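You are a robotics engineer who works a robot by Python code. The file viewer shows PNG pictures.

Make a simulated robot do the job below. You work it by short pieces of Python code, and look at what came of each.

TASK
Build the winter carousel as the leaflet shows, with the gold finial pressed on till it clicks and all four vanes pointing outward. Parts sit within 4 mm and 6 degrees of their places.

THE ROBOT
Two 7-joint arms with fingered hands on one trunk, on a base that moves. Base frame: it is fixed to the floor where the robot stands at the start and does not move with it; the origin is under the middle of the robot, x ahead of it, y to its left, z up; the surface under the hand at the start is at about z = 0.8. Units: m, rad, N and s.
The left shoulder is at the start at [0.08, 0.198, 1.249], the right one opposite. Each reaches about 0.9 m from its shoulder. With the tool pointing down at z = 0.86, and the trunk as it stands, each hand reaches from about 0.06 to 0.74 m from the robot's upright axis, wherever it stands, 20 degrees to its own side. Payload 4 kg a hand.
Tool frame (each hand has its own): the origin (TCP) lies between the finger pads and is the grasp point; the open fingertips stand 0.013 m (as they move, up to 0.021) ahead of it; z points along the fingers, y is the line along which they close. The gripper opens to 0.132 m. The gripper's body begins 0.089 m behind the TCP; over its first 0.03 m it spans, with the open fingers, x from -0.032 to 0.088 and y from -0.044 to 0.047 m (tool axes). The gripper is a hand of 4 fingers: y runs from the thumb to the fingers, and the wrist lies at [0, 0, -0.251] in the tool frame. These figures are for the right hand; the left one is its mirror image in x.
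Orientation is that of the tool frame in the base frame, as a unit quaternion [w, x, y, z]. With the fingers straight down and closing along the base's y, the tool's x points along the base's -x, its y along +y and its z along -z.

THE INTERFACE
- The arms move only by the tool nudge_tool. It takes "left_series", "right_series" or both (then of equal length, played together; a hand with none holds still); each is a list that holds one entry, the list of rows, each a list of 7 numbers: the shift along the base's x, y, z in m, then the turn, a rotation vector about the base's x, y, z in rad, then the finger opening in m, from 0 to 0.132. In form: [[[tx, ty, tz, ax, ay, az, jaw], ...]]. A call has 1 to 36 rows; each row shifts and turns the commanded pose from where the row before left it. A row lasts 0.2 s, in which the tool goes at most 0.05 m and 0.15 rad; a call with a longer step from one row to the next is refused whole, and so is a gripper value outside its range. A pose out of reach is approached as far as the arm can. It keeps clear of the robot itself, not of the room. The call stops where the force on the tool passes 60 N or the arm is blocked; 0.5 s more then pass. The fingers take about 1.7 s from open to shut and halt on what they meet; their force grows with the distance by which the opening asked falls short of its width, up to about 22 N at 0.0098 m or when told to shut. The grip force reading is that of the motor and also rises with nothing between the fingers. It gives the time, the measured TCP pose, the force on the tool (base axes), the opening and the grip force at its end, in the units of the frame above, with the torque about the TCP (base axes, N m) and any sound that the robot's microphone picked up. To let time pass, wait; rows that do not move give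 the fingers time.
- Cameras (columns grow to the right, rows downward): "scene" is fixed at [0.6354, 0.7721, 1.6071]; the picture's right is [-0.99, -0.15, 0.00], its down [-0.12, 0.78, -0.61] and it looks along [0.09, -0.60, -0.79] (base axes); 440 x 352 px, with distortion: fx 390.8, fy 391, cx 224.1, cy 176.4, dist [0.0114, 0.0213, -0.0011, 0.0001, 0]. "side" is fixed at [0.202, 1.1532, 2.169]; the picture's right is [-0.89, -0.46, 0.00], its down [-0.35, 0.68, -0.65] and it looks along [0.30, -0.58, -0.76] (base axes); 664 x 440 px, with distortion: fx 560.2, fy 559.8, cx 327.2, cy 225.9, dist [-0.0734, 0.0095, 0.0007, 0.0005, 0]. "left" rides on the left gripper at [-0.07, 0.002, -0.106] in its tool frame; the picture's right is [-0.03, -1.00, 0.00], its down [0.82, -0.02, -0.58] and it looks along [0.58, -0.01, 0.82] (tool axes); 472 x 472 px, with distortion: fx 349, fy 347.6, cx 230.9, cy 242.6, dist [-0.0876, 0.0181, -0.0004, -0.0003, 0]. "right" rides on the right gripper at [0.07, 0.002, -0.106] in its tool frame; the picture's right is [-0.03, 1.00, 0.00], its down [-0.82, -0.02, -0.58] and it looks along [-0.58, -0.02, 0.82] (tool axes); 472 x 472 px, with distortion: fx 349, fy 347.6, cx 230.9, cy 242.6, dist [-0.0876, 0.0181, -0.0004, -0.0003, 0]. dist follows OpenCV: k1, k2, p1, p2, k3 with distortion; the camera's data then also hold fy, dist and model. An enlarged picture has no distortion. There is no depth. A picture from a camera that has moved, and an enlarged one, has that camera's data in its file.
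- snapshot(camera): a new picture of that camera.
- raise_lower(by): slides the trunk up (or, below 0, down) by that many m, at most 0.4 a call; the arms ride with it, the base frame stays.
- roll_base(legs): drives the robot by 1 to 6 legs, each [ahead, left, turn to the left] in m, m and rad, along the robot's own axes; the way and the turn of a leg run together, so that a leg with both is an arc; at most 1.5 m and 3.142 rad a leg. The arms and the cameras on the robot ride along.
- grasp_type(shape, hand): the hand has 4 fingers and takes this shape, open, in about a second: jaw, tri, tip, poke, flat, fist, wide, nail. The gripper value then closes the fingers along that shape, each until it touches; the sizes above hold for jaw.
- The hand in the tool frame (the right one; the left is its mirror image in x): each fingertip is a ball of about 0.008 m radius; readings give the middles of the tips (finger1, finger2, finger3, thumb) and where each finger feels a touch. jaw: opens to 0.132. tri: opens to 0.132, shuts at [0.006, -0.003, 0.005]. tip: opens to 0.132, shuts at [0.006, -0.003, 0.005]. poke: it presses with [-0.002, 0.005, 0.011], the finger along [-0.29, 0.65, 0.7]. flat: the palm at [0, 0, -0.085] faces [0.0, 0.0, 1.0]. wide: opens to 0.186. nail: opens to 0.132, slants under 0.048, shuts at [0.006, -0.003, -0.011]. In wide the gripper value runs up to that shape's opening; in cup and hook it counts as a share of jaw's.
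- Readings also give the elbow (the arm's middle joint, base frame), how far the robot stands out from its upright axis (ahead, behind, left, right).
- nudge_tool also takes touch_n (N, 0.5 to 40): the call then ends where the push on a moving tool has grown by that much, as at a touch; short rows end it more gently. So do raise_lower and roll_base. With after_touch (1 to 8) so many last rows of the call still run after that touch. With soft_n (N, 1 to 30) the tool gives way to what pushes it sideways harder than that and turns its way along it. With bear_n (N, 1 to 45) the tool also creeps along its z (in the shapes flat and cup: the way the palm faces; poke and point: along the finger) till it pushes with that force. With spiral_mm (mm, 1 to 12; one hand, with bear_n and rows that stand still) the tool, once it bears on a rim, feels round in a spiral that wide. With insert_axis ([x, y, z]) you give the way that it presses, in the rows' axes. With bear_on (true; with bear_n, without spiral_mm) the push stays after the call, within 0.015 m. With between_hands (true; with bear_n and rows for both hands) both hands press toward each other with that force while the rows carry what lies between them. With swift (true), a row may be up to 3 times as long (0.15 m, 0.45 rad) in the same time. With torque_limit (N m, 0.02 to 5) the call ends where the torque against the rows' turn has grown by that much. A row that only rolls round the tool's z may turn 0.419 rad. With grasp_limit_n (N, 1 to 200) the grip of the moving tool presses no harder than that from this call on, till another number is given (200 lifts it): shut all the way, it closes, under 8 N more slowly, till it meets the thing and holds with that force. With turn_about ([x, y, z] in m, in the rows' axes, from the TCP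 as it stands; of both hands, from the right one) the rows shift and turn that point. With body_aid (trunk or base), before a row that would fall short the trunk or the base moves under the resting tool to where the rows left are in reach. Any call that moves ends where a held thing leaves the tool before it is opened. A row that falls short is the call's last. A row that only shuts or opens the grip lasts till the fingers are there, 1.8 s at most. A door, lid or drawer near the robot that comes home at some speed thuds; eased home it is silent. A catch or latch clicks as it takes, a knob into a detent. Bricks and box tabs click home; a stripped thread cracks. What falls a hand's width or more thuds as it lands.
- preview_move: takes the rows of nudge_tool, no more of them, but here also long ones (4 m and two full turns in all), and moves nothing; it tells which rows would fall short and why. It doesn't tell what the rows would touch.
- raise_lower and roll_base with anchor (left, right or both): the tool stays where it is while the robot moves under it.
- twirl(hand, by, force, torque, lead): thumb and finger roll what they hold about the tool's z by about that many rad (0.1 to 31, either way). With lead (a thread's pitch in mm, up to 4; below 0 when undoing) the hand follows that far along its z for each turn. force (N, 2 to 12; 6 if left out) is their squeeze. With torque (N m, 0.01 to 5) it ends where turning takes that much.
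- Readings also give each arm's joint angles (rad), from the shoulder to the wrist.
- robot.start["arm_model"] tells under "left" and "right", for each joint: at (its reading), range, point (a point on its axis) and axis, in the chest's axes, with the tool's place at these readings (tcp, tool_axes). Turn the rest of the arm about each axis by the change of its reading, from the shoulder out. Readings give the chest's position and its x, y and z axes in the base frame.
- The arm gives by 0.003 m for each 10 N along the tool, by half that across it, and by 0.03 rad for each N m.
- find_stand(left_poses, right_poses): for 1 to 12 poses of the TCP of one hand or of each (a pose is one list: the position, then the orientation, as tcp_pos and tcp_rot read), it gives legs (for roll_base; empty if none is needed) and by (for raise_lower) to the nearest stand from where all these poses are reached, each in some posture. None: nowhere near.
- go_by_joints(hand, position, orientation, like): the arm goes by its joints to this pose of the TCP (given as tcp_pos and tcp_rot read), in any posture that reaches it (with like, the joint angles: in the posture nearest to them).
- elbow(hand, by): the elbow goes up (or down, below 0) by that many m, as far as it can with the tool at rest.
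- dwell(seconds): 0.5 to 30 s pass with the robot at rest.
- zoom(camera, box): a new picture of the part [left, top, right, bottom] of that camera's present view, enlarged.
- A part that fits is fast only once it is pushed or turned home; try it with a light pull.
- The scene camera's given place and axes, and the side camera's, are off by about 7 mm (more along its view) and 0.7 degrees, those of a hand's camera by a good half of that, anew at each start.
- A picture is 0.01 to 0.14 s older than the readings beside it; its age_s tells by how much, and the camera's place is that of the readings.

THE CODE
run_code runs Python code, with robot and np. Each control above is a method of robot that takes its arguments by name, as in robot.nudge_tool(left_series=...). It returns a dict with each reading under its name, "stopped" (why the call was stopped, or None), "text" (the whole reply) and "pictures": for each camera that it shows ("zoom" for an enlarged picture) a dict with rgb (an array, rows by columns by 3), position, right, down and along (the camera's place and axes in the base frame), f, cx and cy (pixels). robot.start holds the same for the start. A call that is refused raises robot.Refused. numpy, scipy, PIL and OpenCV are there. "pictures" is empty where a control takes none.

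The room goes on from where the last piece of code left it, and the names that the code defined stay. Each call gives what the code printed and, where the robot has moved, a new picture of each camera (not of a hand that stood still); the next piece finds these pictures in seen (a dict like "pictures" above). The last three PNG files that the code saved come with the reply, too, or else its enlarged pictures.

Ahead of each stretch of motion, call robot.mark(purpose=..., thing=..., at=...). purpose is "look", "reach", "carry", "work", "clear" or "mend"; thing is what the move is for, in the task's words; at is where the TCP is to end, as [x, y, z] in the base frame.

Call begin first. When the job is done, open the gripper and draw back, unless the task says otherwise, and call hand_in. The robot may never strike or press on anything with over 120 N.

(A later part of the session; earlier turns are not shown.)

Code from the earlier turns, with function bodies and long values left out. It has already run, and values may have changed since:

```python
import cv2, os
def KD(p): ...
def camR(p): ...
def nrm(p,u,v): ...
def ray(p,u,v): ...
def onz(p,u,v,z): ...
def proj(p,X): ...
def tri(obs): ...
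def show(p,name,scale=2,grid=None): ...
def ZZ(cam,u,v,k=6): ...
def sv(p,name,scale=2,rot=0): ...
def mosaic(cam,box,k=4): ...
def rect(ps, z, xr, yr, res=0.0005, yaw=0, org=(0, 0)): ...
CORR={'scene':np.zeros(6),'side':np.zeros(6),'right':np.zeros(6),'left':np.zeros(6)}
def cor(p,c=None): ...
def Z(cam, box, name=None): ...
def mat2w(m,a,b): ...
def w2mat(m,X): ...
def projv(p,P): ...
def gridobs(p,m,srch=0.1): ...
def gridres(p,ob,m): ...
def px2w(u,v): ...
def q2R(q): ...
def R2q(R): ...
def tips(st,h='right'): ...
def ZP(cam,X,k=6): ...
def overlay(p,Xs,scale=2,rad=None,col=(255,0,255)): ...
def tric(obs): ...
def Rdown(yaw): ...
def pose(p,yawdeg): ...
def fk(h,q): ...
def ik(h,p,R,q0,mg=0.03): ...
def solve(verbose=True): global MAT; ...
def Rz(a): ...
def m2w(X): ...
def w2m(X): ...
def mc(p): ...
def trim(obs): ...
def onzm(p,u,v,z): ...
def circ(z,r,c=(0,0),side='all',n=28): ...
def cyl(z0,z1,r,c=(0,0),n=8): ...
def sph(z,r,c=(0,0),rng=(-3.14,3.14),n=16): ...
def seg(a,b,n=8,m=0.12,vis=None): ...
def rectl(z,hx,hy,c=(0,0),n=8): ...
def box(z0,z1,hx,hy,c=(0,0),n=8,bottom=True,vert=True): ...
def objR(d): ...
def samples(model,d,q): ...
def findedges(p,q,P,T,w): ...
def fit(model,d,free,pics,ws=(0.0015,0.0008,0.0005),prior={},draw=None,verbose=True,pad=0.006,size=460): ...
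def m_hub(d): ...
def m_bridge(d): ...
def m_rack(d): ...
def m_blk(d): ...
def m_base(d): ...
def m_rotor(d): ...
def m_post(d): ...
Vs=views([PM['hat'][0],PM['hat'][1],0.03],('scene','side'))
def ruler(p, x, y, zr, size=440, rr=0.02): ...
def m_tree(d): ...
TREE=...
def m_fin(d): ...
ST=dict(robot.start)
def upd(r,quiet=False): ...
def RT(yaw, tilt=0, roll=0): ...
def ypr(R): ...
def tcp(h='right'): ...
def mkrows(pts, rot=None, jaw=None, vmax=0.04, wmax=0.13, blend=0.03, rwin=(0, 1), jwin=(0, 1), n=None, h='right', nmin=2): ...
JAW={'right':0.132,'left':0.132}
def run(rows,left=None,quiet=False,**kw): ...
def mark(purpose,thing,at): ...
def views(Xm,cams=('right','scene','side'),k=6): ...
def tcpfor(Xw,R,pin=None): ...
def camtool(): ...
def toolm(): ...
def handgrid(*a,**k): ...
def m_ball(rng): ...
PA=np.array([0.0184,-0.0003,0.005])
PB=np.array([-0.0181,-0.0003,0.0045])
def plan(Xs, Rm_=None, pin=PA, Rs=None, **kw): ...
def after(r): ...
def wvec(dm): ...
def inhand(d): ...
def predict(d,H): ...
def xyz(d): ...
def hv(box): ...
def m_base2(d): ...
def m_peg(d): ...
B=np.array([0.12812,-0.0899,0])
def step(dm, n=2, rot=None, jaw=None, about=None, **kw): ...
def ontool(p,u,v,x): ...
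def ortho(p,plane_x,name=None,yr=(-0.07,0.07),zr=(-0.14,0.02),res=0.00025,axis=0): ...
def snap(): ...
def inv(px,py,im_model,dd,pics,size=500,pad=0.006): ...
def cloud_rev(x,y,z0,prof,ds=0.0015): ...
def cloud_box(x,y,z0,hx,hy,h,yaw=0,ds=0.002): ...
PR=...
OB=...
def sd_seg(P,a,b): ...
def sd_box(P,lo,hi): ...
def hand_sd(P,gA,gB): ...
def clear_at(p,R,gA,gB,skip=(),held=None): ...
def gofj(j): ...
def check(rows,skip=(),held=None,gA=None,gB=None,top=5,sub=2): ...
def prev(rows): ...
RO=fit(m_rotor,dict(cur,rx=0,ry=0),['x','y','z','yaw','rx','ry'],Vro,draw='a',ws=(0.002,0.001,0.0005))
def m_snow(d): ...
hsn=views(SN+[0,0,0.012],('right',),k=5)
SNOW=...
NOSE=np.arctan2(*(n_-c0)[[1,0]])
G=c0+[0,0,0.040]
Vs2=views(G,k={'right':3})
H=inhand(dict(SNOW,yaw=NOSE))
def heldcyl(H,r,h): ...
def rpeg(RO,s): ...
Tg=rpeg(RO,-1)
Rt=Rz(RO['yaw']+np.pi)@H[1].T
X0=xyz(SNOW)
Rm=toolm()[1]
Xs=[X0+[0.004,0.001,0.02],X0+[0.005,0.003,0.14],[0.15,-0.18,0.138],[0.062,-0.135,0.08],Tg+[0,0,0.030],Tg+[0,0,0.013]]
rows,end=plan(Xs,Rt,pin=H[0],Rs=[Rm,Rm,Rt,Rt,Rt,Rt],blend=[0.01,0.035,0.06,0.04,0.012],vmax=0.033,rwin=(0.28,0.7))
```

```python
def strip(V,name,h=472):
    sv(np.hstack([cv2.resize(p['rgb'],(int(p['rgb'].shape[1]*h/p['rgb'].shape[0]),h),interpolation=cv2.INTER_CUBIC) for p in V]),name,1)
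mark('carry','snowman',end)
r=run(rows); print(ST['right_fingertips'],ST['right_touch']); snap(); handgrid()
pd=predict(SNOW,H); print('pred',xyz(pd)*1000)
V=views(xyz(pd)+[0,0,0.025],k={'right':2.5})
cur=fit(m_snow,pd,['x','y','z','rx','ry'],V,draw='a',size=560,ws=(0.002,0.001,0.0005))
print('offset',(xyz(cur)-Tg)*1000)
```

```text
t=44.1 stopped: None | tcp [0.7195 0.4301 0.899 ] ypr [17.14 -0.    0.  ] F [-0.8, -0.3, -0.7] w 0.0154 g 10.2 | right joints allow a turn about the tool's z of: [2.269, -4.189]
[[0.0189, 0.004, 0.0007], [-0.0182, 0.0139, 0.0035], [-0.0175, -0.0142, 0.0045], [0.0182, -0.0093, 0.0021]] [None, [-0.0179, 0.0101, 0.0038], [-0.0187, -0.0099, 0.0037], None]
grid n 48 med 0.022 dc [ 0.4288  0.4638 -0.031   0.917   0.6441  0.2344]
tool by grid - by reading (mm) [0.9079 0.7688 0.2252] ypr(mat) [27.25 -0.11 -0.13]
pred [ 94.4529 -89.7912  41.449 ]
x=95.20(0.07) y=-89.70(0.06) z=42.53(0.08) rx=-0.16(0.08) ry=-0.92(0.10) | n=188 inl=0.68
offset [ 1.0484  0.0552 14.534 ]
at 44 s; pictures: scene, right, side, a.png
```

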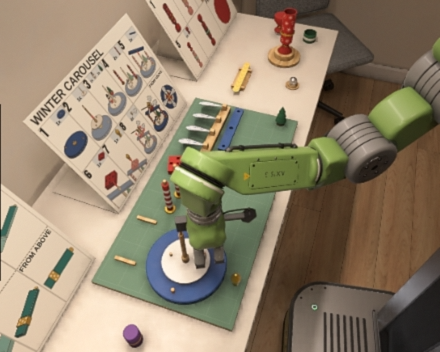

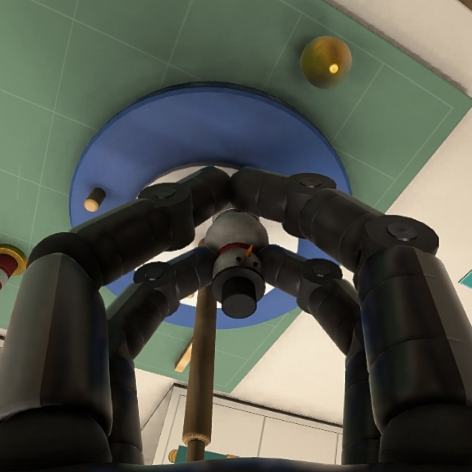

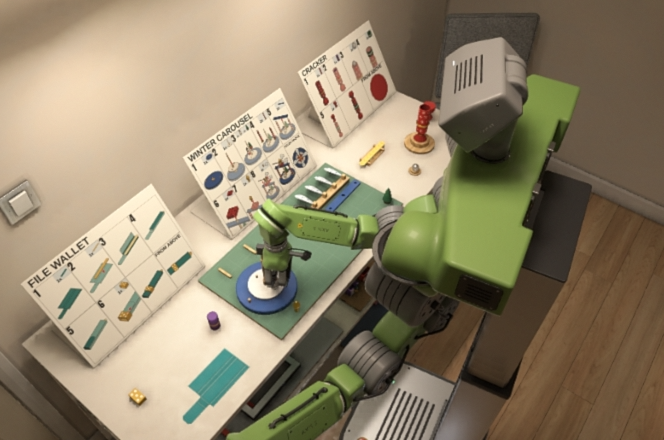

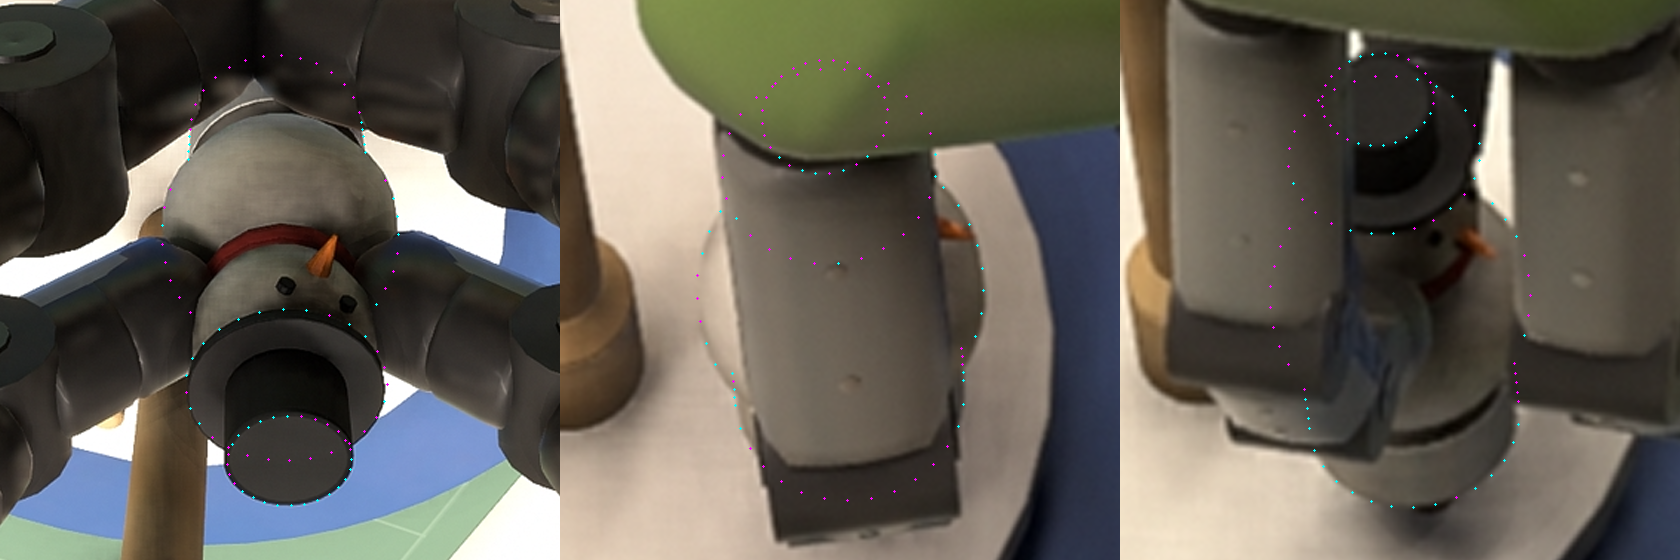

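```python
_fe=findedges
def findedges(p,q,P,T,w):
    e,nv,ok,ppm=_fe(p,q,P,T,w)
    if 'occ' in p:
        pm,Rm,gA,gB=p['occ']; D=q['position']-P; L=np.linalg.norm(D,axis=1); D=D/L[:,None]
        s=np.r_[np.arange(0.002,0.12,0.002),np.arange(0.12,0.3,0.006)]
        X=P[:,None]+D[:,None]*np.minimum(s[None,:],L[:,None]-0.0)[...,None]
        sd=hand_sd((X.reshape(-1,3)-pm)@Rm,gA,gB)
        m=np.minimum(sd['A'],sd['B'])
        if p['cam']!='right': m=np.minimum(m,sd['body']+0.004)
        ok&=m.reshape(len(P),-1).min(1)>0.0005
    return e,nv,ok,ppm
def occ(V,gA,gB):
    pm,Rm=toolm()
    for p in V: p['occ']=(pm,Rm,gA,gB)
    return V
def m_snow(d): return [circ(0,d['rb'],side='front'),cyl(0.001,0.009,d['rb'],n=5),circ(d['zt'],d['rb'],side='front'),sph(d['zb'],d['r1'],rng=(0.9,2.0),n=8),sph(d['zb'],d['r1'],rng=(-2.0,-0.9),n=8),circ(d['zr'],d['rr'],side='front'),circ(d['H'],d['rh']),cyl(d['zr']+0.002,d['H']-0.002,d['rh'],n=5)]
SNOW=fit(m_snow,dict(SNOW,zt=0.012),['x','y','rb','zt','zb','r1','zr','rr','H','rh'],hsn+Vs,draw='b',size=500,ws=(0.001,0.0006,0.0004))
cur=fit(m_snow,dict(SNOW,**{k:cur[k] for k in('x','y','z','rx','ry','yaw')}),['x','y','z','rx','ry'],occ(V,0.008,0.018),draw='a',size=560,ws=(0.001,0.0006,0.0004))
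print('offset',(xyz(cur)-Tg)*1000)
```

```text
x=274.40(0.03) y=-196.78(0.02) rb=12.10(0.05) zt=12.77(0.14) zb=25.56(0.23) r1=14.64(0.05) zr=53.16(0.12) rr=10.43(0.05) H=64.12(0.06) rh=6.46(0.02) | n=292 inl=0.88
x=95.19(0.08) y=-89.72(0.06) z=42.56(0.08) rx=-0.16(0.07) ry=-0.75(0.09) | n=141 inl=0.82
offset [ 1.0346  0.0395 14.56  ]
at 44 s; pictures: b.png, a.png
```

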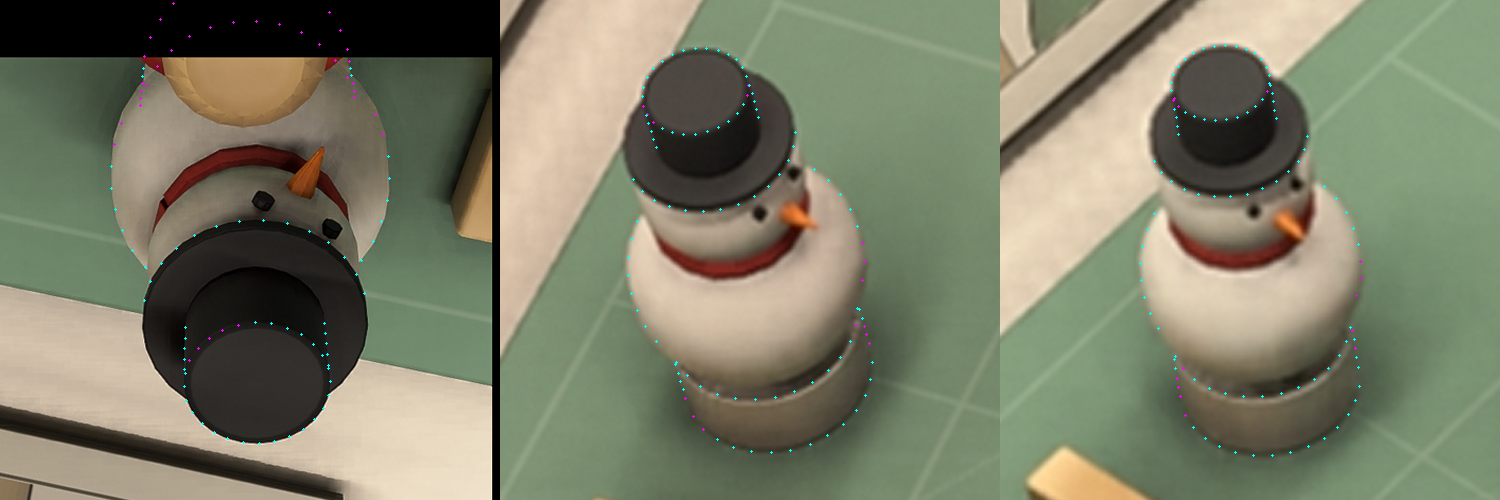

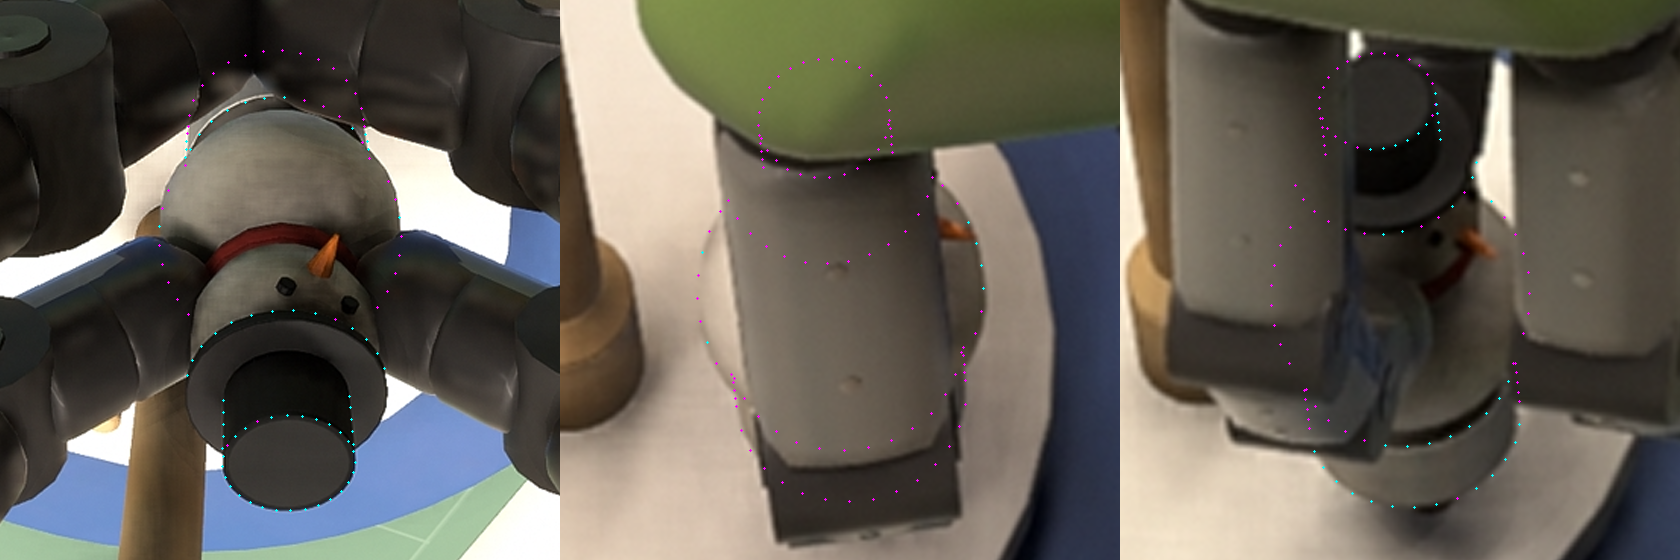

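```python
def insert(cur,Tg,ztop,thing,over=0.0015,touch=3,rot=None,dz=0.0025):
    d=Tg-xyz(cur); z1=min(ztop+0.0015-cur['z'],0)
    rows=step([d[0],d[1],z1],2,rot=rot,about=xyz(cur)); rest=d[2]-z1-over; n=int(np.ceil(-rest/dz))
    rows=rows+step([0,0,rest],n)
    mark('carry',thing,tcp()[0]+wvec(d))
    return run(rows,touch_n=touch)
H=inhand(cur)
r=insert(cur,Tg,0.0375,'snowman'); print(ST['right_touch']); snap(); handgrid(add=False)
pd=predict(SNOW,H); print('pred',xyz(pd)*1000)
V=occ(views(xyz(pd)+[0,0,0.025],k={'right':2.5}),0.008,0.018)
cur=fit(m_snow,pd,['x','y','z','rx','ry'],V,draw='a',size=560,ws=(0.0015,0.001,0.0005))
print('offset',(xyz(cur)-Tg)*1000)
```

```text
t=45.8 stopped: None | tcp [0.7192 0.4301 0.8828] ypr [17.36  0.1  -0.13] F [0.3, 0.1, 1.5] w 0.0154 g 9.9 | right joints allow a turn about the tool's z of: [2.094, -4.189]
[None, [-0.0173, 0.0097, 0.005], [-0.0196, -0.0102, 0.0036], None]
grid n 38 med 0.023 dc [ 0.4974  0.2963  0.9683 -1.6861  0.8928 -0.4707]
tool by grid - by reading (mm) [0.4002 0.6273 0.8915] ypr(mat) [27.29 -0.06 -0.09]
pred [ 94.4026 -89.8512  27.0447]
x=94.63(0.08) y=-89.73(0.06) z=27.10(0.09) rx=0.00(0.08) ry=-1.12(0.09) | n=139 inl=0.83
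offset [ 0.4733  0.0332 -0.8968]
at 46 s; pictures: scene, right, side, a.png
```

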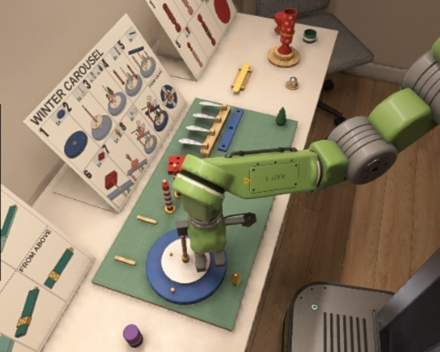

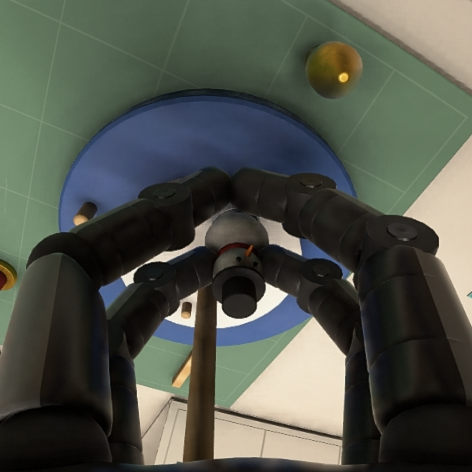

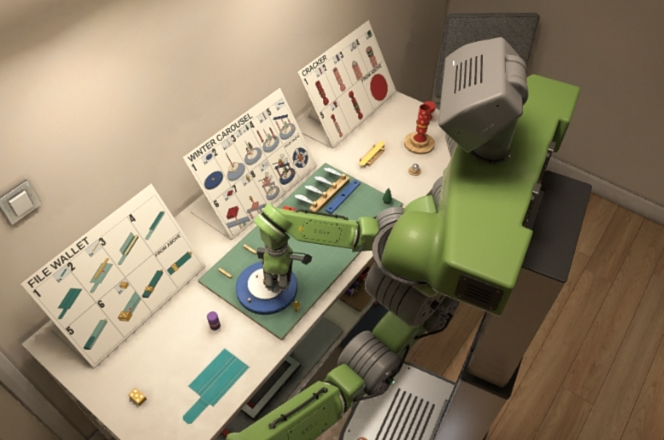

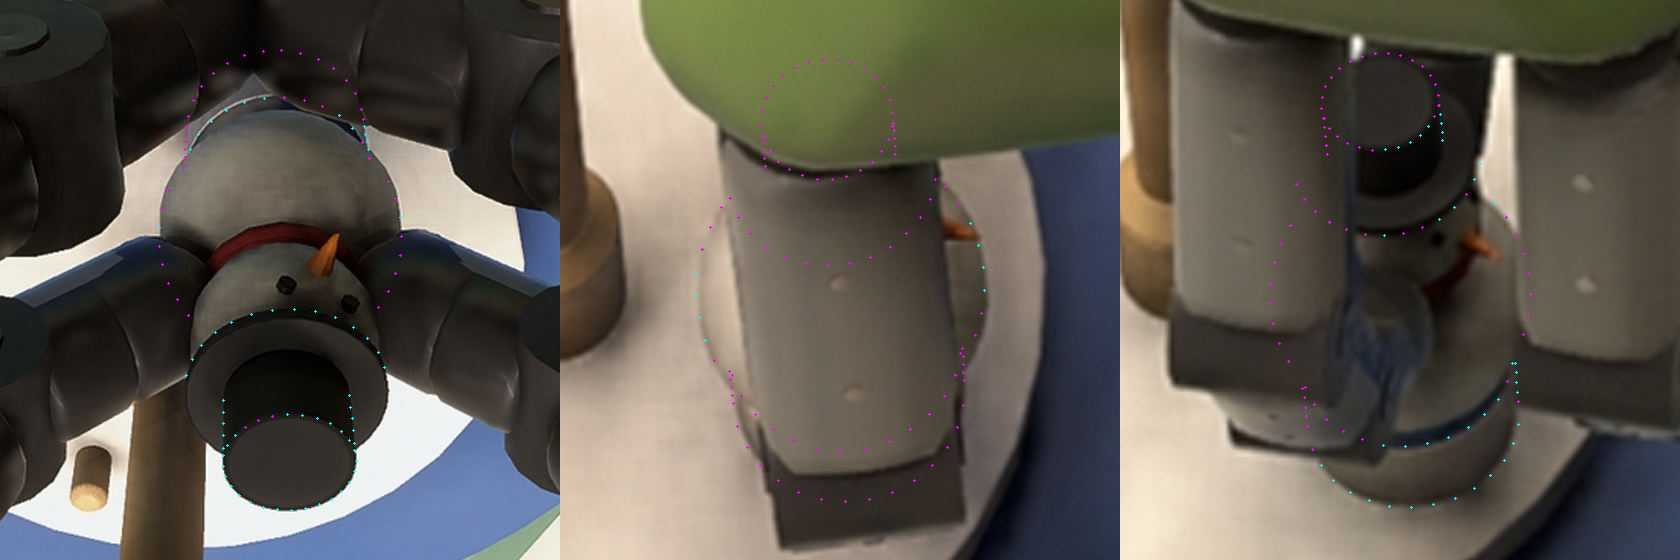

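```python
OB['snow']=cloud_rev(Tg[0],Tg[1],0.028,PR['snow'])
Vt=views([TREE['x'],TREE['y'],0.03],('scene','side'))
TREE=fit(m_tree,TREE,['x','y'],Vt[:1],ws=(0.002,0.001,0.0005))
pm,Rm=toolm(); X0=pm+Rm@PB; TG=xyz(TREE)+[0,0,0.042]; Rp=RT(90)
Xs=[X0+Rm[:,0]*0.006+[0,0,0.045],X0+Rm[:,0]*0.07+[0,-0.03,0.06],TG+[0,0,0.085],TG+[0,0,0.04]]
rows,end=plan(Xs,Rp,pin=PB,Rs=[Rm,Rm,Rp,Rp],blend=[0.02,0.04,0.04],jaw=(0.038,0.044),rwin=(0.2,0.85),vmax=0.045)
JAW['right']=0.038; check(rows,top=6,sub=3); JAW['right']=0.011; prev(rows)
```

```text
x=36.83(0.07) y=-583.28(0.07) | n=58 inl=0.98
rows 21 clearance: [('snow-B', np.float64(6.4), 1), ('rotor-body', np.float64(12.7), 1), ('rotor-B', np.float64(18.9), 1), ('snow-A', np.float64(23.7), 1), ('tree-B', np.float64(24.5), 21), ('fin-A', np.float64(33.0), 1)]
right hand would fall short: row 12 (row 12: the arm would meet the robot's body; short by 0.023 m and 0.087 rad; another posture of the arm reaches the last pose; with body_aid the robot looks for a place from which the rows are in reach)
at 46 s; pictures: scene, side, 423_zoom.png, 424_zoom.png
```

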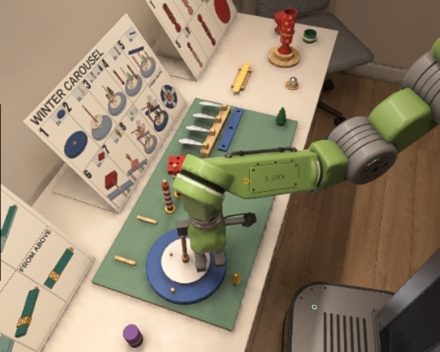

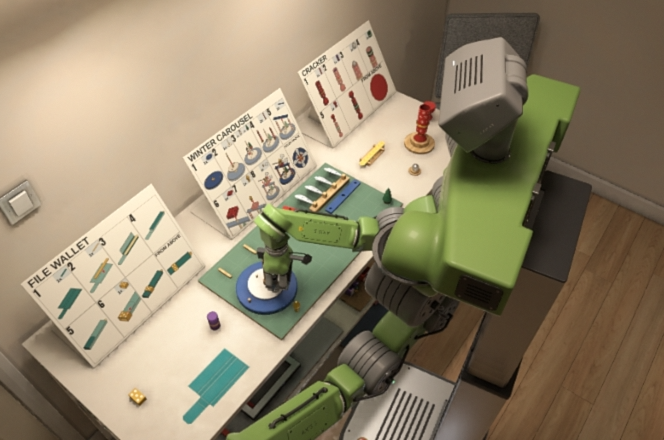

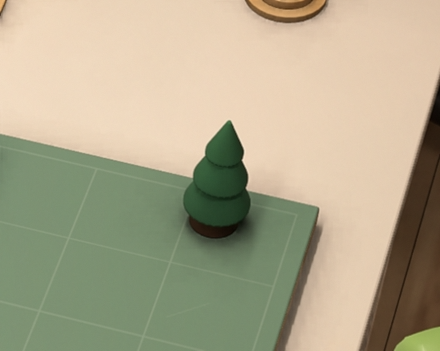

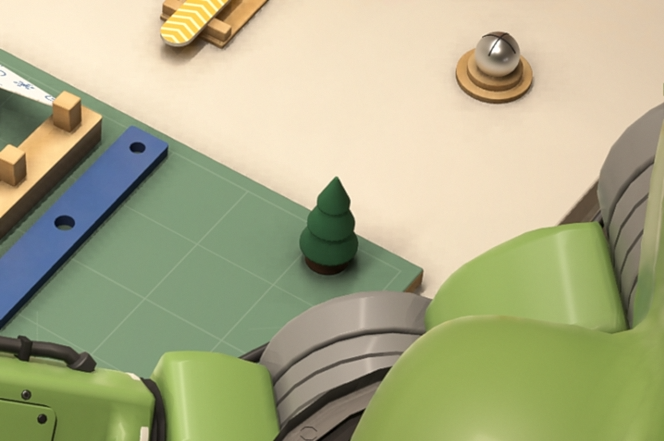

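```python
def ok_reach(rows):
    t=robot.preview_move(right_series=[rows[:36]])['text'].split('\n')[0]; print(t); return t.startswith('every row')
Xs=[X0+Rm[:,0]*0.006+[0,0,0.045],X0+Rm[:,0]*0.03+[0,-0.05,0.055],[0.105,-0.38,0.12],TG+[0,0,0.08],TG+[0,0,0.04]]
rows,end=plan(Xs,Rp,pin=PB,Rs=[Rm,Rm,RT(60),Rp,Rp],blend=[0.02,0.04,0.12,0.04],jaw=(0.038,0.044),rwin=(0.2,0.85),vmax=0.045)
JAW['right']=0.038; check(rows,top=6,sub=3); JAW['right']=0.011
if ok_reach(rows):
    mark('clear','snowman',tcp()[0]); r=run([[0,0,0,0,0,0,0.038]])
    mark('reach','tree',end); r=run(rows); snap(); handgrid(); solve()
```

```text
rows 21 clearance: [('snow-B', np.float64(6.4), 1), ('rotor-body', np.float64(12.7), 1), ('rotor-B', np.float64(18.9), 1), ('snow-A', np.float64(23.7), 1), ('tree-B', np.float64(24.5), 21), ('fin-A', np.float64(33.0), 1)]
every row is in reach
t=47.0 stopped: None | tcp [0.7192 0.4298 0.8824] ypr [17.14 -0.02 -0.11] F [0.6, 0.5, 0.0] w 0.038 g 0.0 | right joints allow a turn about the tool's z of: [2.094, -4.189]
t=51.7 stopped: None | tcp [ 0.5929 -0.0579  0.899 ] ypr [79.93  0.32  0.03] F [-0.5, 0.1, 0.3] w 0.0425 g 0.0 | right joints allow a turn about the tool's z of: [4.887, -1.571]
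grid n 160 med 0.017 dc [-0.3368  1.5045  0.5492 -1.5812 -0.4277 -0.6694]
tool by grid - by reading (mm) [-0.9403 -0.4612 -0.3443] ypr(mat) [89.88  0.21 -0.02]
mat [0.65942, 0.53966, 0.81224, -0.17129, 0.05, 0.05] -9.813907717442023 [0.3836 0.2395 0.7994 0.6119]
scene [  4.7216  -2.2889 -13.5359  -6.0281  -6.1113  -3.1248] [0.5425 0.5281 0.6715 0.1755 0.4132 0.4996]
side [-0.7639 -0.529   8.1123 -6.7389  0.6928  2.767 ] [0.8315 0.6098 0.6677 0.1843 0.4249 0.4777]
right [-3.5253 -1.7069 -5.444  -1.9438  3.4046 -0.5145] [0.246  0.4857 0.6819 0.3974 0.5497 0.6118]
pose noise [[-0.6445 -0.9072 -0.3397  0.1784 -1.2985  0.8216]
 [-0.5312  0.5168  1.049   0.0183 -0.4541  0.0995]
 [ 0.0801  0.358  -0.6462  0.3789  0.6092 -1.9358]
 [ 0.8618 -0.2045  0.1085  0.5175  0.5173  2.7179]
 [ 0.7279  0.4928  0.3564 -2.1604  2.0487  0.6264]
 [-0.6119 -0.3866  0.1074  0.9824 -0.935  -1.3679]
 [ 0.2166 -0.2712 -0.4635  1.1403  0.424  -0.015 ]
 [-0.1466  0.4552 -0.143  -1.2865 -0.7302 -0.9521]]
at 52 s; pictures: scene, right, side, 444_zoom.png, 445_zoom.png, 446_zoom.png
```

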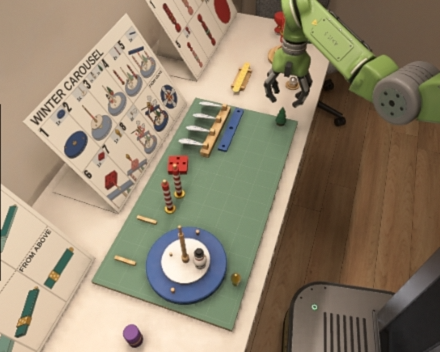

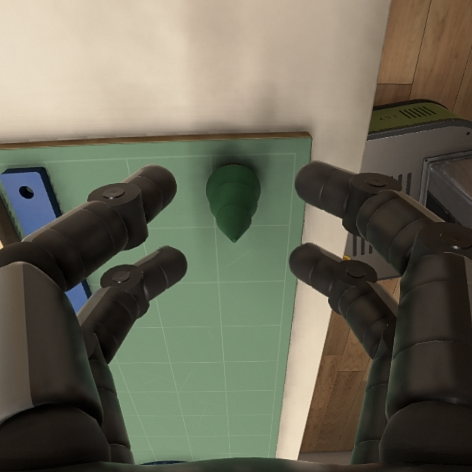

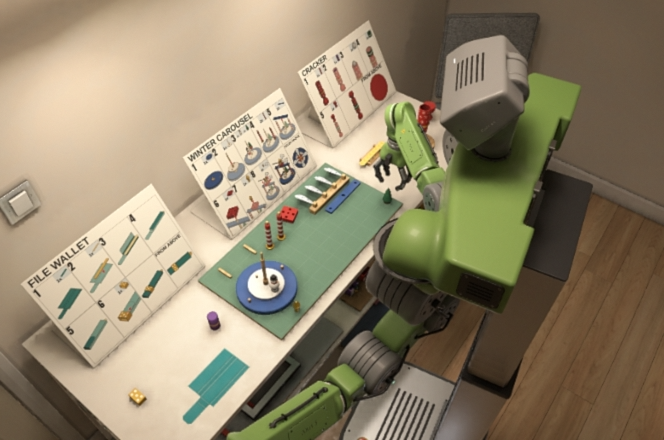

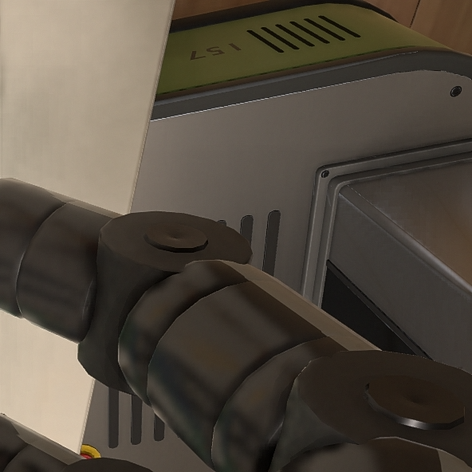

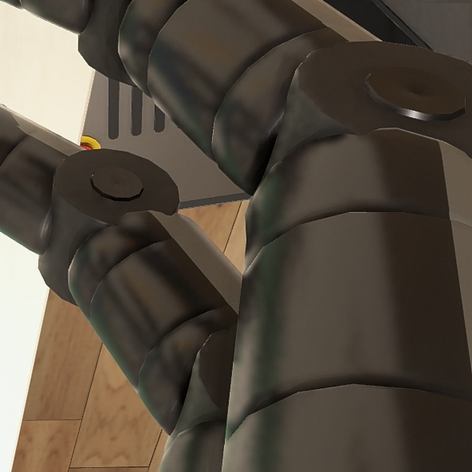

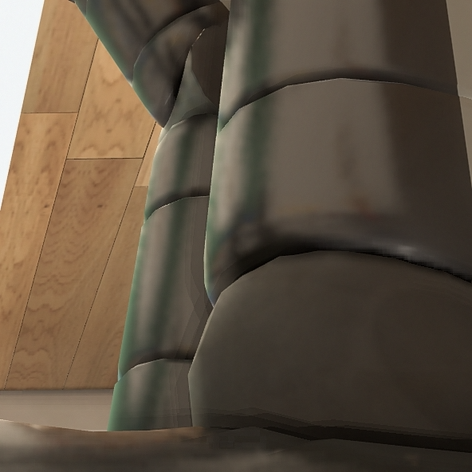

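```python
cn=CORR['right'].copy(); CORR['right']=np.array([-2.7786,-1.4998,-6.0348,-1.6383,2.3054,0.281])/1000; t0,R0=camtool(); CORR['right']=cn; t1,R1=camtool()
PA=t1+R1@(R0.T@(PA+[0,0.0004,0]-t0)); PB=t1+R1@(R0.T@(PB+[0,0.0004,0]-t0)); print(PA*1000,PB*1000)
handgrid(add=False)
Vro=views(B+[0,0,0.08],('scene','side'),k={'scene':3.5,'side':6})
RO=fit(m_rotor,RO,['x','y','z','yaw','rx','ry'],Vro,draw='a',ws=(0.002,0.001,0.0005))
Vs3=views(Tg+[0,0,0.03],('scene','side'))
SN2=fit(m_snow,dict(cur,z=0.028,rx=0,ry=0),['x','y','z','rx','ry'],Vs3,draw='b',ws=(0.0015,0.001,0.0005),prior={'z':0.0003})
def m_tree(d): return [circ(0,d['rb'],side='front'),circ(d['z1'],d['r1'],side='front'),circ(d['z2'],d['r2'],side='front'),circ(d['z3'],d['r3'],side='front'),cone(d['z3'],d['r3'],d['H'],0.0005,0.3,0.9)]
def cone(z0,r0,z1,r1,a=0.1,b=0.9,n=6):
    def f(cam):
        k=(r0-r1)/(z1-z0); za=z0+r0/k; dxy=np.hypot(cam[0],cam[1]); a0=np.arctan2(cam[1],cam[0]); c=np.clip(k*(za-cam[2])/dxy,-1,1); da=np.arccos(c)
        t=np.linspace(a,b,n); z=z0+(z1-z0)*t; r=r0+(r1-r0)*t; P=[];T=[]
        for an in(a0+da,a0-da):
            P.append(np.c_[r*np.cos(an),r*np.sin(an),z]); T.append(np.tile(np.array([-k*np.cos(an),-k*np.sin(an),1])*(abs(c)<0.9),(n,1)))
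        return np.vstack(P),np.vstack(T)
    return f
Vt=views(xyz(TREE)+[0,0,0.03],k={'right':4})
TREE=fit(m_tree,dict(TREE,H=0.065),['x','y','rb','z1','r1','z2','r2','z3','r3','H'],occ(Vt,0.03,0.03),draw='c',ws=(0.001,0.0006,0.0004))
```

```text
[18.2112 -0.5291  5.5841] [-18.2887  -0.4825   5.0724]
grid n 160 med 0.016 dc [-0.1504  0.4575 -0.1482 -1.2784 -0.7304 -0.9814]
tool by grid - by reading (mm) [-1.1261 -1.7466 -0.4087] ypr(mat) [89.8   0.19 -0.04]
x=128.45(0.10) y=-89.64(0.11) z=21.97(0.23) yaw=0.56(0.18) rx=-0.03(0.04) ry=-0.05(0.04) | n=253 inl=1.00
x=94.58(0.08) y=-89.69(0.11) z=28.54(0.23) rx=-0.12(0.08) ry=-0.10(0.07) | n=214 inl=0.88
x=36.92(0.02) y=-583.33(0.03) rb=11.89(0.04) z1=12.09(0.15) r1=15.91(0.06) z2=28.55(0.22) r2=13.08(0.09) z3=45.16(0.13) r3=9.22(0.06) H=65.17(0.14) | n=205 inl=0.92
at 52 s; pictures: a.png, b.png, c.png
```

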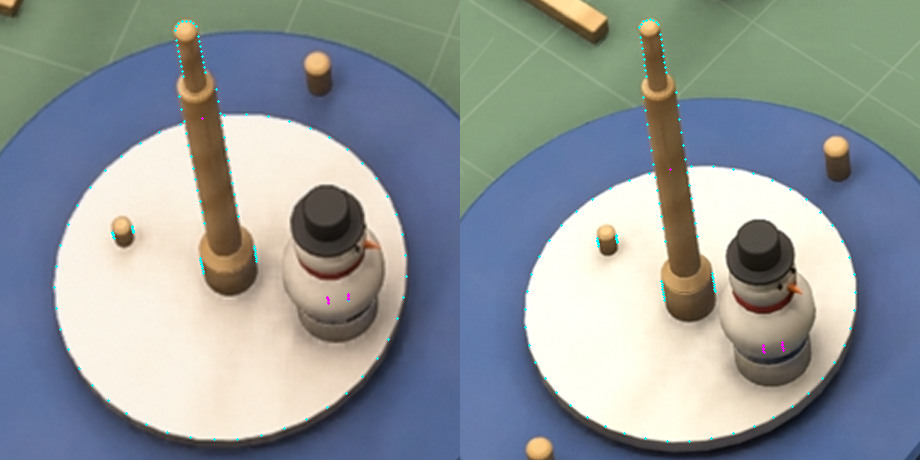

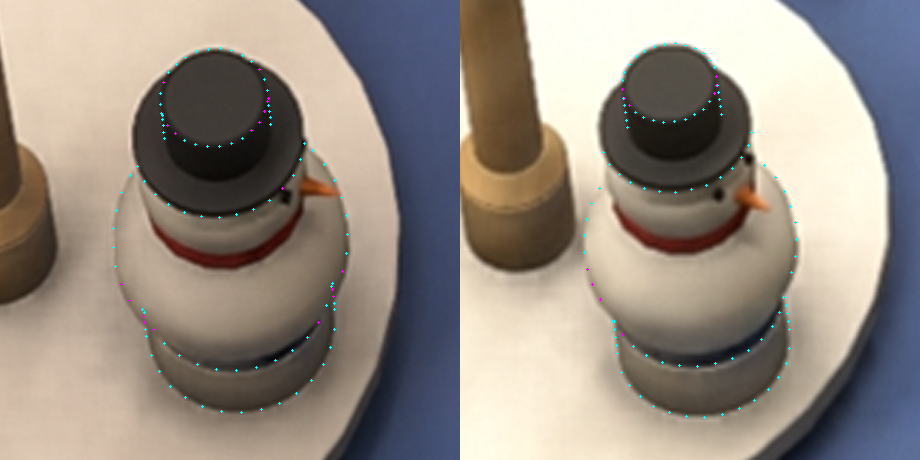

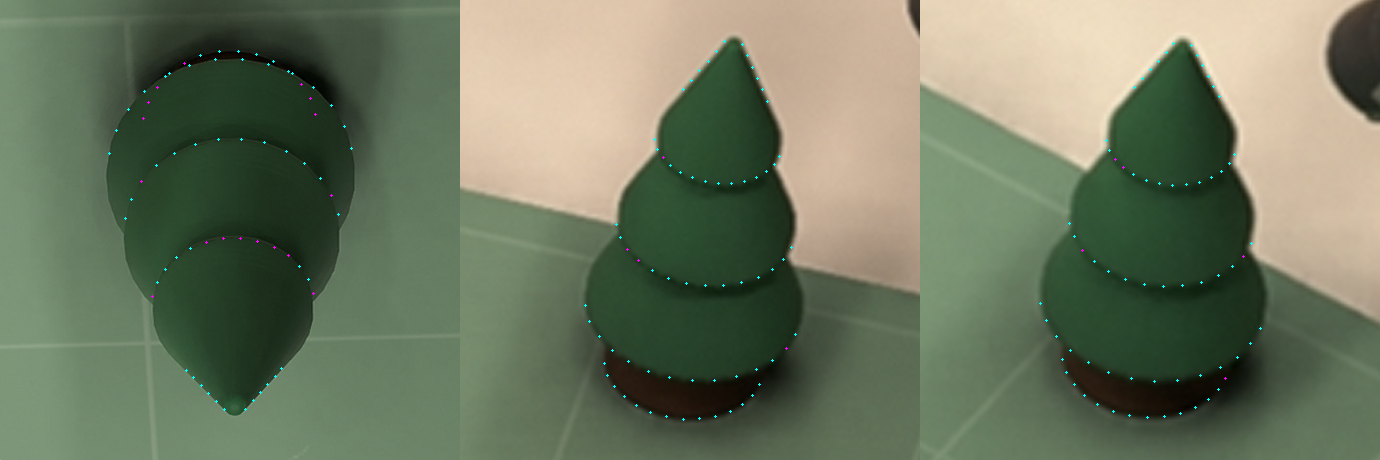

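```python
G=xyz(TREE)+[0,0,0.0405]
rows,end=plan([G],RT(90),pin=PB,jaw=0.032,jwin=(0.2,1),vmax=0.015)
check(rows); mark('reach','tree',end)
r=run(rows); snap(); handgrid(add=False)
pm,Rm=toolm(); print('pinch - target (tool axes)',((pm+Rm@PB-G)@Rm)*1000, ST['right_fingertips'])
Vt=occ(views(xyz(TREE)+[0,0,0.035],k={'right':3}),0.023,0.023)
chk=fit(m_tree,TREE,['x','y'],Vt,draw='a',ws=(0.001,0.0006,0.0004))
```

```text
rows 4 clearance: [('tree-B', np.float64(4.2), 4), ('tree-A', np.float64(23.4), 4), ('tree-body', np.float64(67.6), 4), ('bridge-B', np.float64(87.6), 4), ('bridge-A', np.float64(90.3), 4)]
t=52.9 stopped: None | tcp [ 0.5936 -0.0587  0.8582] ypr [79.93  0.24  0.1 ] F [-0.3, -0.1, 0.4] w 0.0314 g 0.0 | right joints allow a turn about the tool's z of: [4.538, -1.745]
grid n 87 med 0.01 dc [ 0.5198 -0.4599 -0.9279 -0.2094  1.5878 -1.9203]
tool by grid - by reading (mm) [-0.4795 -0.9423  0.134 ] ypr(mat) [89.84  0.14 -0.01]
pinch - target (tool axes) [ 0.1268 -0.269  -0.5707] [[0.0179, 0.0211, 0.0034], [-0.0183, 0.0217, 0.0039], [-0.019, -0.0219, 0.0037], [0.0184, -0.0231, 0.0047]]
x=36.96(0.02) y=-583.40(0.02) | n=198 inl=0.90
at 53 s; pictures: scene, right, side, a.png
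```

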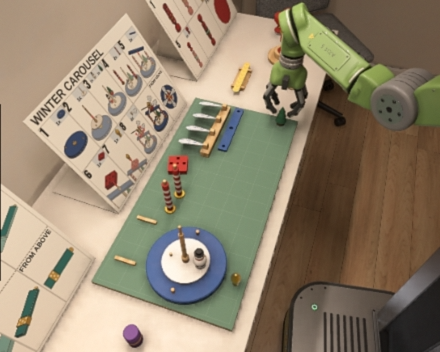

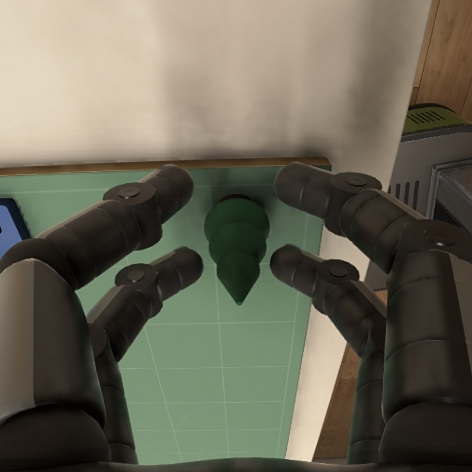

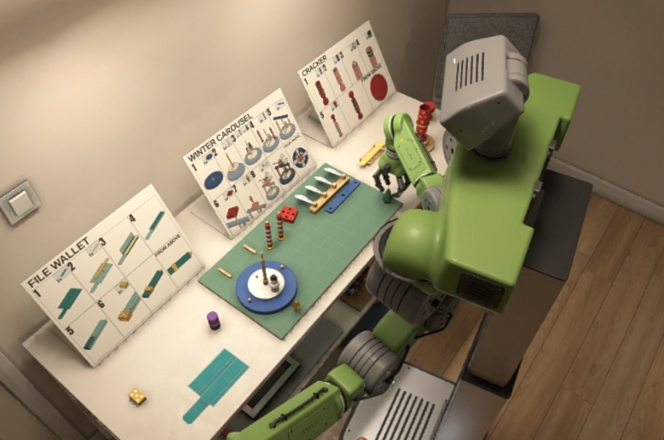

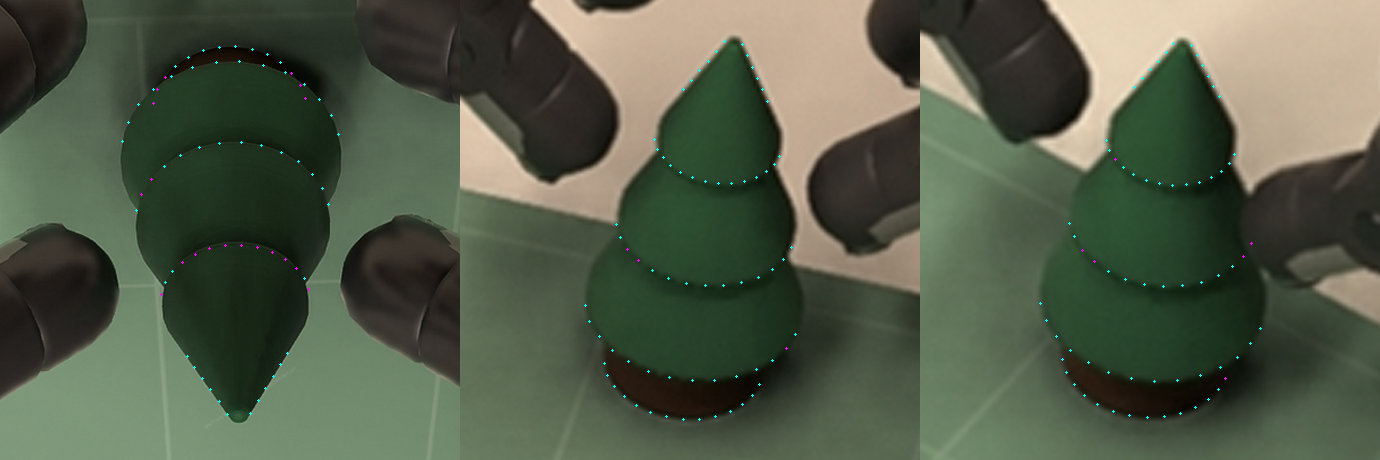

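```python
r=run([[0,0,0,0,0,0,0.0]],grasp_limit_n=10); print(ST['right_fingertips'],ST['right_touch'])
snap(); handgrid(add=False)
Vt=occ(views(xyz(TREE)+[0,0,0.035],k={'right':3}),0.008,0.016)
chk=fit(m_tree,TREE,['x','y','z','rx','ry'],Vt,draw='a',ws=(0.002,0.001,0.0004))
H=inhand(chk); print(H[0]*1000)
Tg=rpeg(RO,1); Tg[2]=0.028; print(Tg)
Rm=toolm()[1]; Rt=Rz(np.radians(60))@H[1].T; X0=xyz(chk); print(ypr(Rt))
Xs=[X0+[0,0,0.06],[0.11,-0.38,0.10],[0.165,-0.20,0.115],[0.198,-0.12,0.085],Tg+[0,0,0.032],Tg+[0,0,0.013]]
rows,end=plan(Xs,Rt,pin=H[0],Rs=[Rm,RT(112),RT(140),Rt,Rt,Rt],blend=[0.04,0.1,0.05,0.03,0.012],vmax=0.04,rwin=(0.1,0.8))
check(rows,skip=('tree',),held=heldcyl(H,0.016,0.065),gA=0.008,gB=0.017,top=8,sub=4); ok_reach(rows)
```

```text
t=54.8 stopped: None | tcp [ 0.5934 -0.0586  0.8585] ypr [79.93  0.25 -0.06] F [0.2, -0.4, -0.5] w 0.0022 g 10.2 | right joints allow a turn about the tool's z of: [4.538, -1.745]
[[0.0175, 0.0057, 0.0047], [-0.0182, 0.014, 0.0049], [-0.0177, -0.015, 0.0054], [0.0186, -0.0056, 0.0048]] [None, [-0.0183, 0.0077, 0.0061], [-0.0186, -0.0087, 0.0049], None]
grid n 76 med 0.008 dc [ 0.6042 -0.3635 -1.0513 -0.1849  1.1772 -2.1335]
tool by grid - by reading (mm) [-0.5416 -0.8842  0.2695] ypr(mat) [89.83  0.13 -0.08]
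Traceback (most recent call last):
  File "code53", line 5, in <module>
    chk=fit(m_tree,TREE,['x','y','z','rx','ry'],Vt,draw='a',ws=(0.002,0.001,0.0004))
  File "code18", line 113, in fit
    r=least_squares(f,[d[k] for k in free],loss='cauchy',f_scale=max(1,w/0.0006),x_scale=[0.01 if k in('yaw','rx','ry') else 0.001 for k in free]); d.update(zip(free,map(float,r.x)))
                       ~^^^
KeyError: 'rx'
at 55 s; pictures: scene, right, side, 511_zoom.png, 512_zoom.png, 513_zoom.png
```

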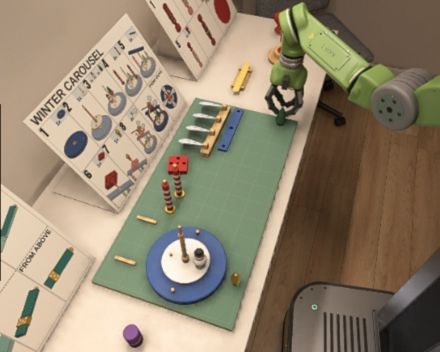

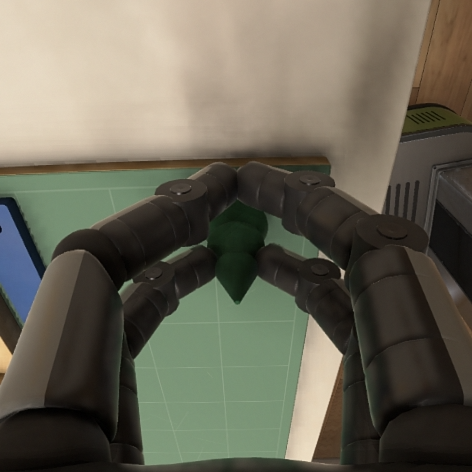

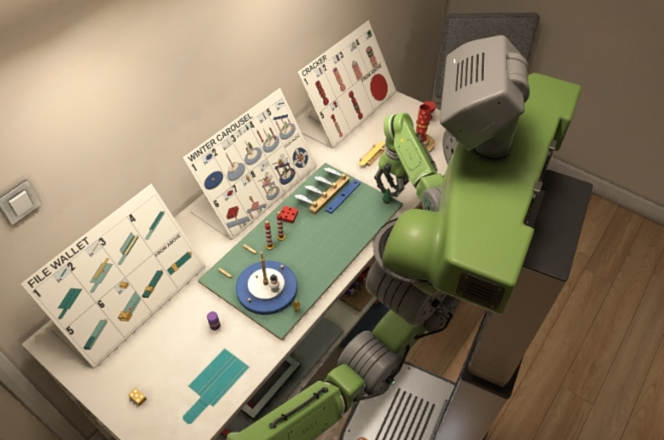

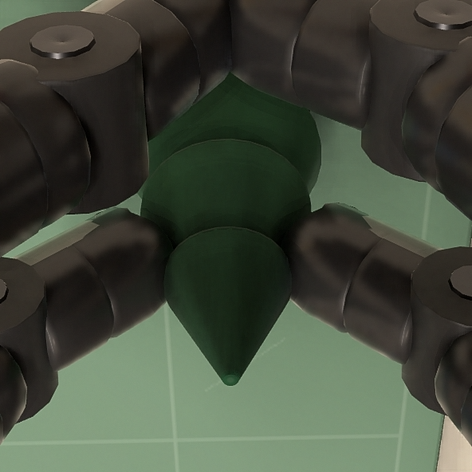

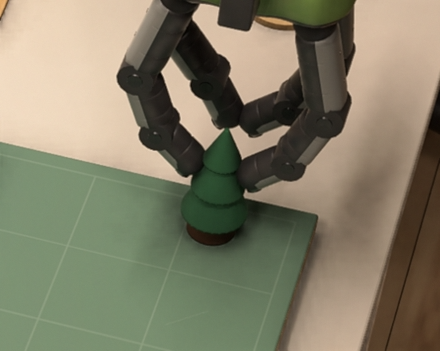

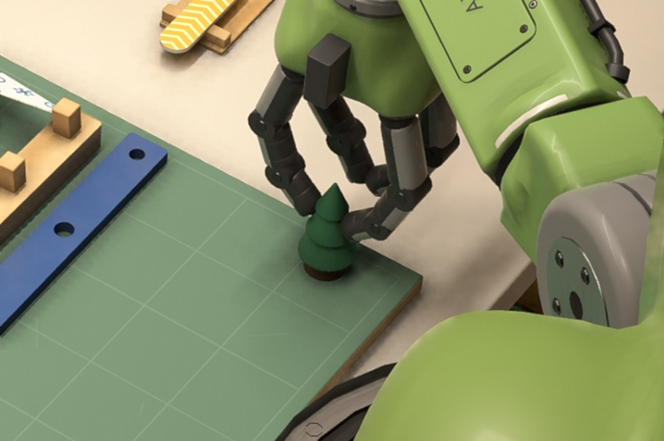

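```python
print(ST['right_elbow'])
chk=fit(m_tree,dict(TREE,rx=0,ry=0),['x','y','z','rx','ry'],Vt,draw='a',ws=(0.002,0.001,0.0004))
H=inhand(chk); print(H[0]*1000)
Tg=rpeg(RO,1); Tg[2]=0.028; print(Tg)
Rm=toolm()[1]; Rt=Rz(np.radians(60))@H[1].T; X0=xyz(chk); print(ypr(Rt))
Xs=[X0+[0,0,0.06],[0.11,-0.38,0.10],[0.165,-0.20,0.115],[0.198,-0.12,0.085],Tg+[0,0,0.032],Tg+[0,0,0.013]]
rows,end=plan(Xs,Rt,pin=H[0],Rs=[Rm,RT(112),RT(140),Rt,Rt,Rt],blend=[0.04,0.1,0.05,0.03,0.012],vmax=0.04,rwin=(0.1,0.8))
check(rows,skip=('tree',),held=heldcyl(H,0.016,0.065),gA=0.008,gB=0.017,top=8,sub=4); ok_reach(rows)
```

```text
[0.3745, 0.1593, 1.1063]
x=37.54(0.08) y=-583.36(0.11) z=0.05(0.05) rx=0.13(0.17) ry=-0.18(0.12) | n=172 inl=0.87
[-18.1812  -1.0461  46.5271]
[ 0.1624 -0.0893  0.028 ]
[149.83  -0.     0.1 ]
rows 21 clearance: [('rotor-held', np.float64(10.3), 20), ('rotor-body', np.float64(11.9), 21), ('rotor-B', np.float64(16.2), 21), ('post1-A', np.float64(22.9), 16), ('base-held', np.float64(23.0), 21), ('post1-held', np.float64(32.8), 15), ('post2-A', np.float64(34.5), 14), ('snow-held', np.float64(37.8), 21)]
every row is in reach
at 55 s; pictures: scene, side, a.png
```

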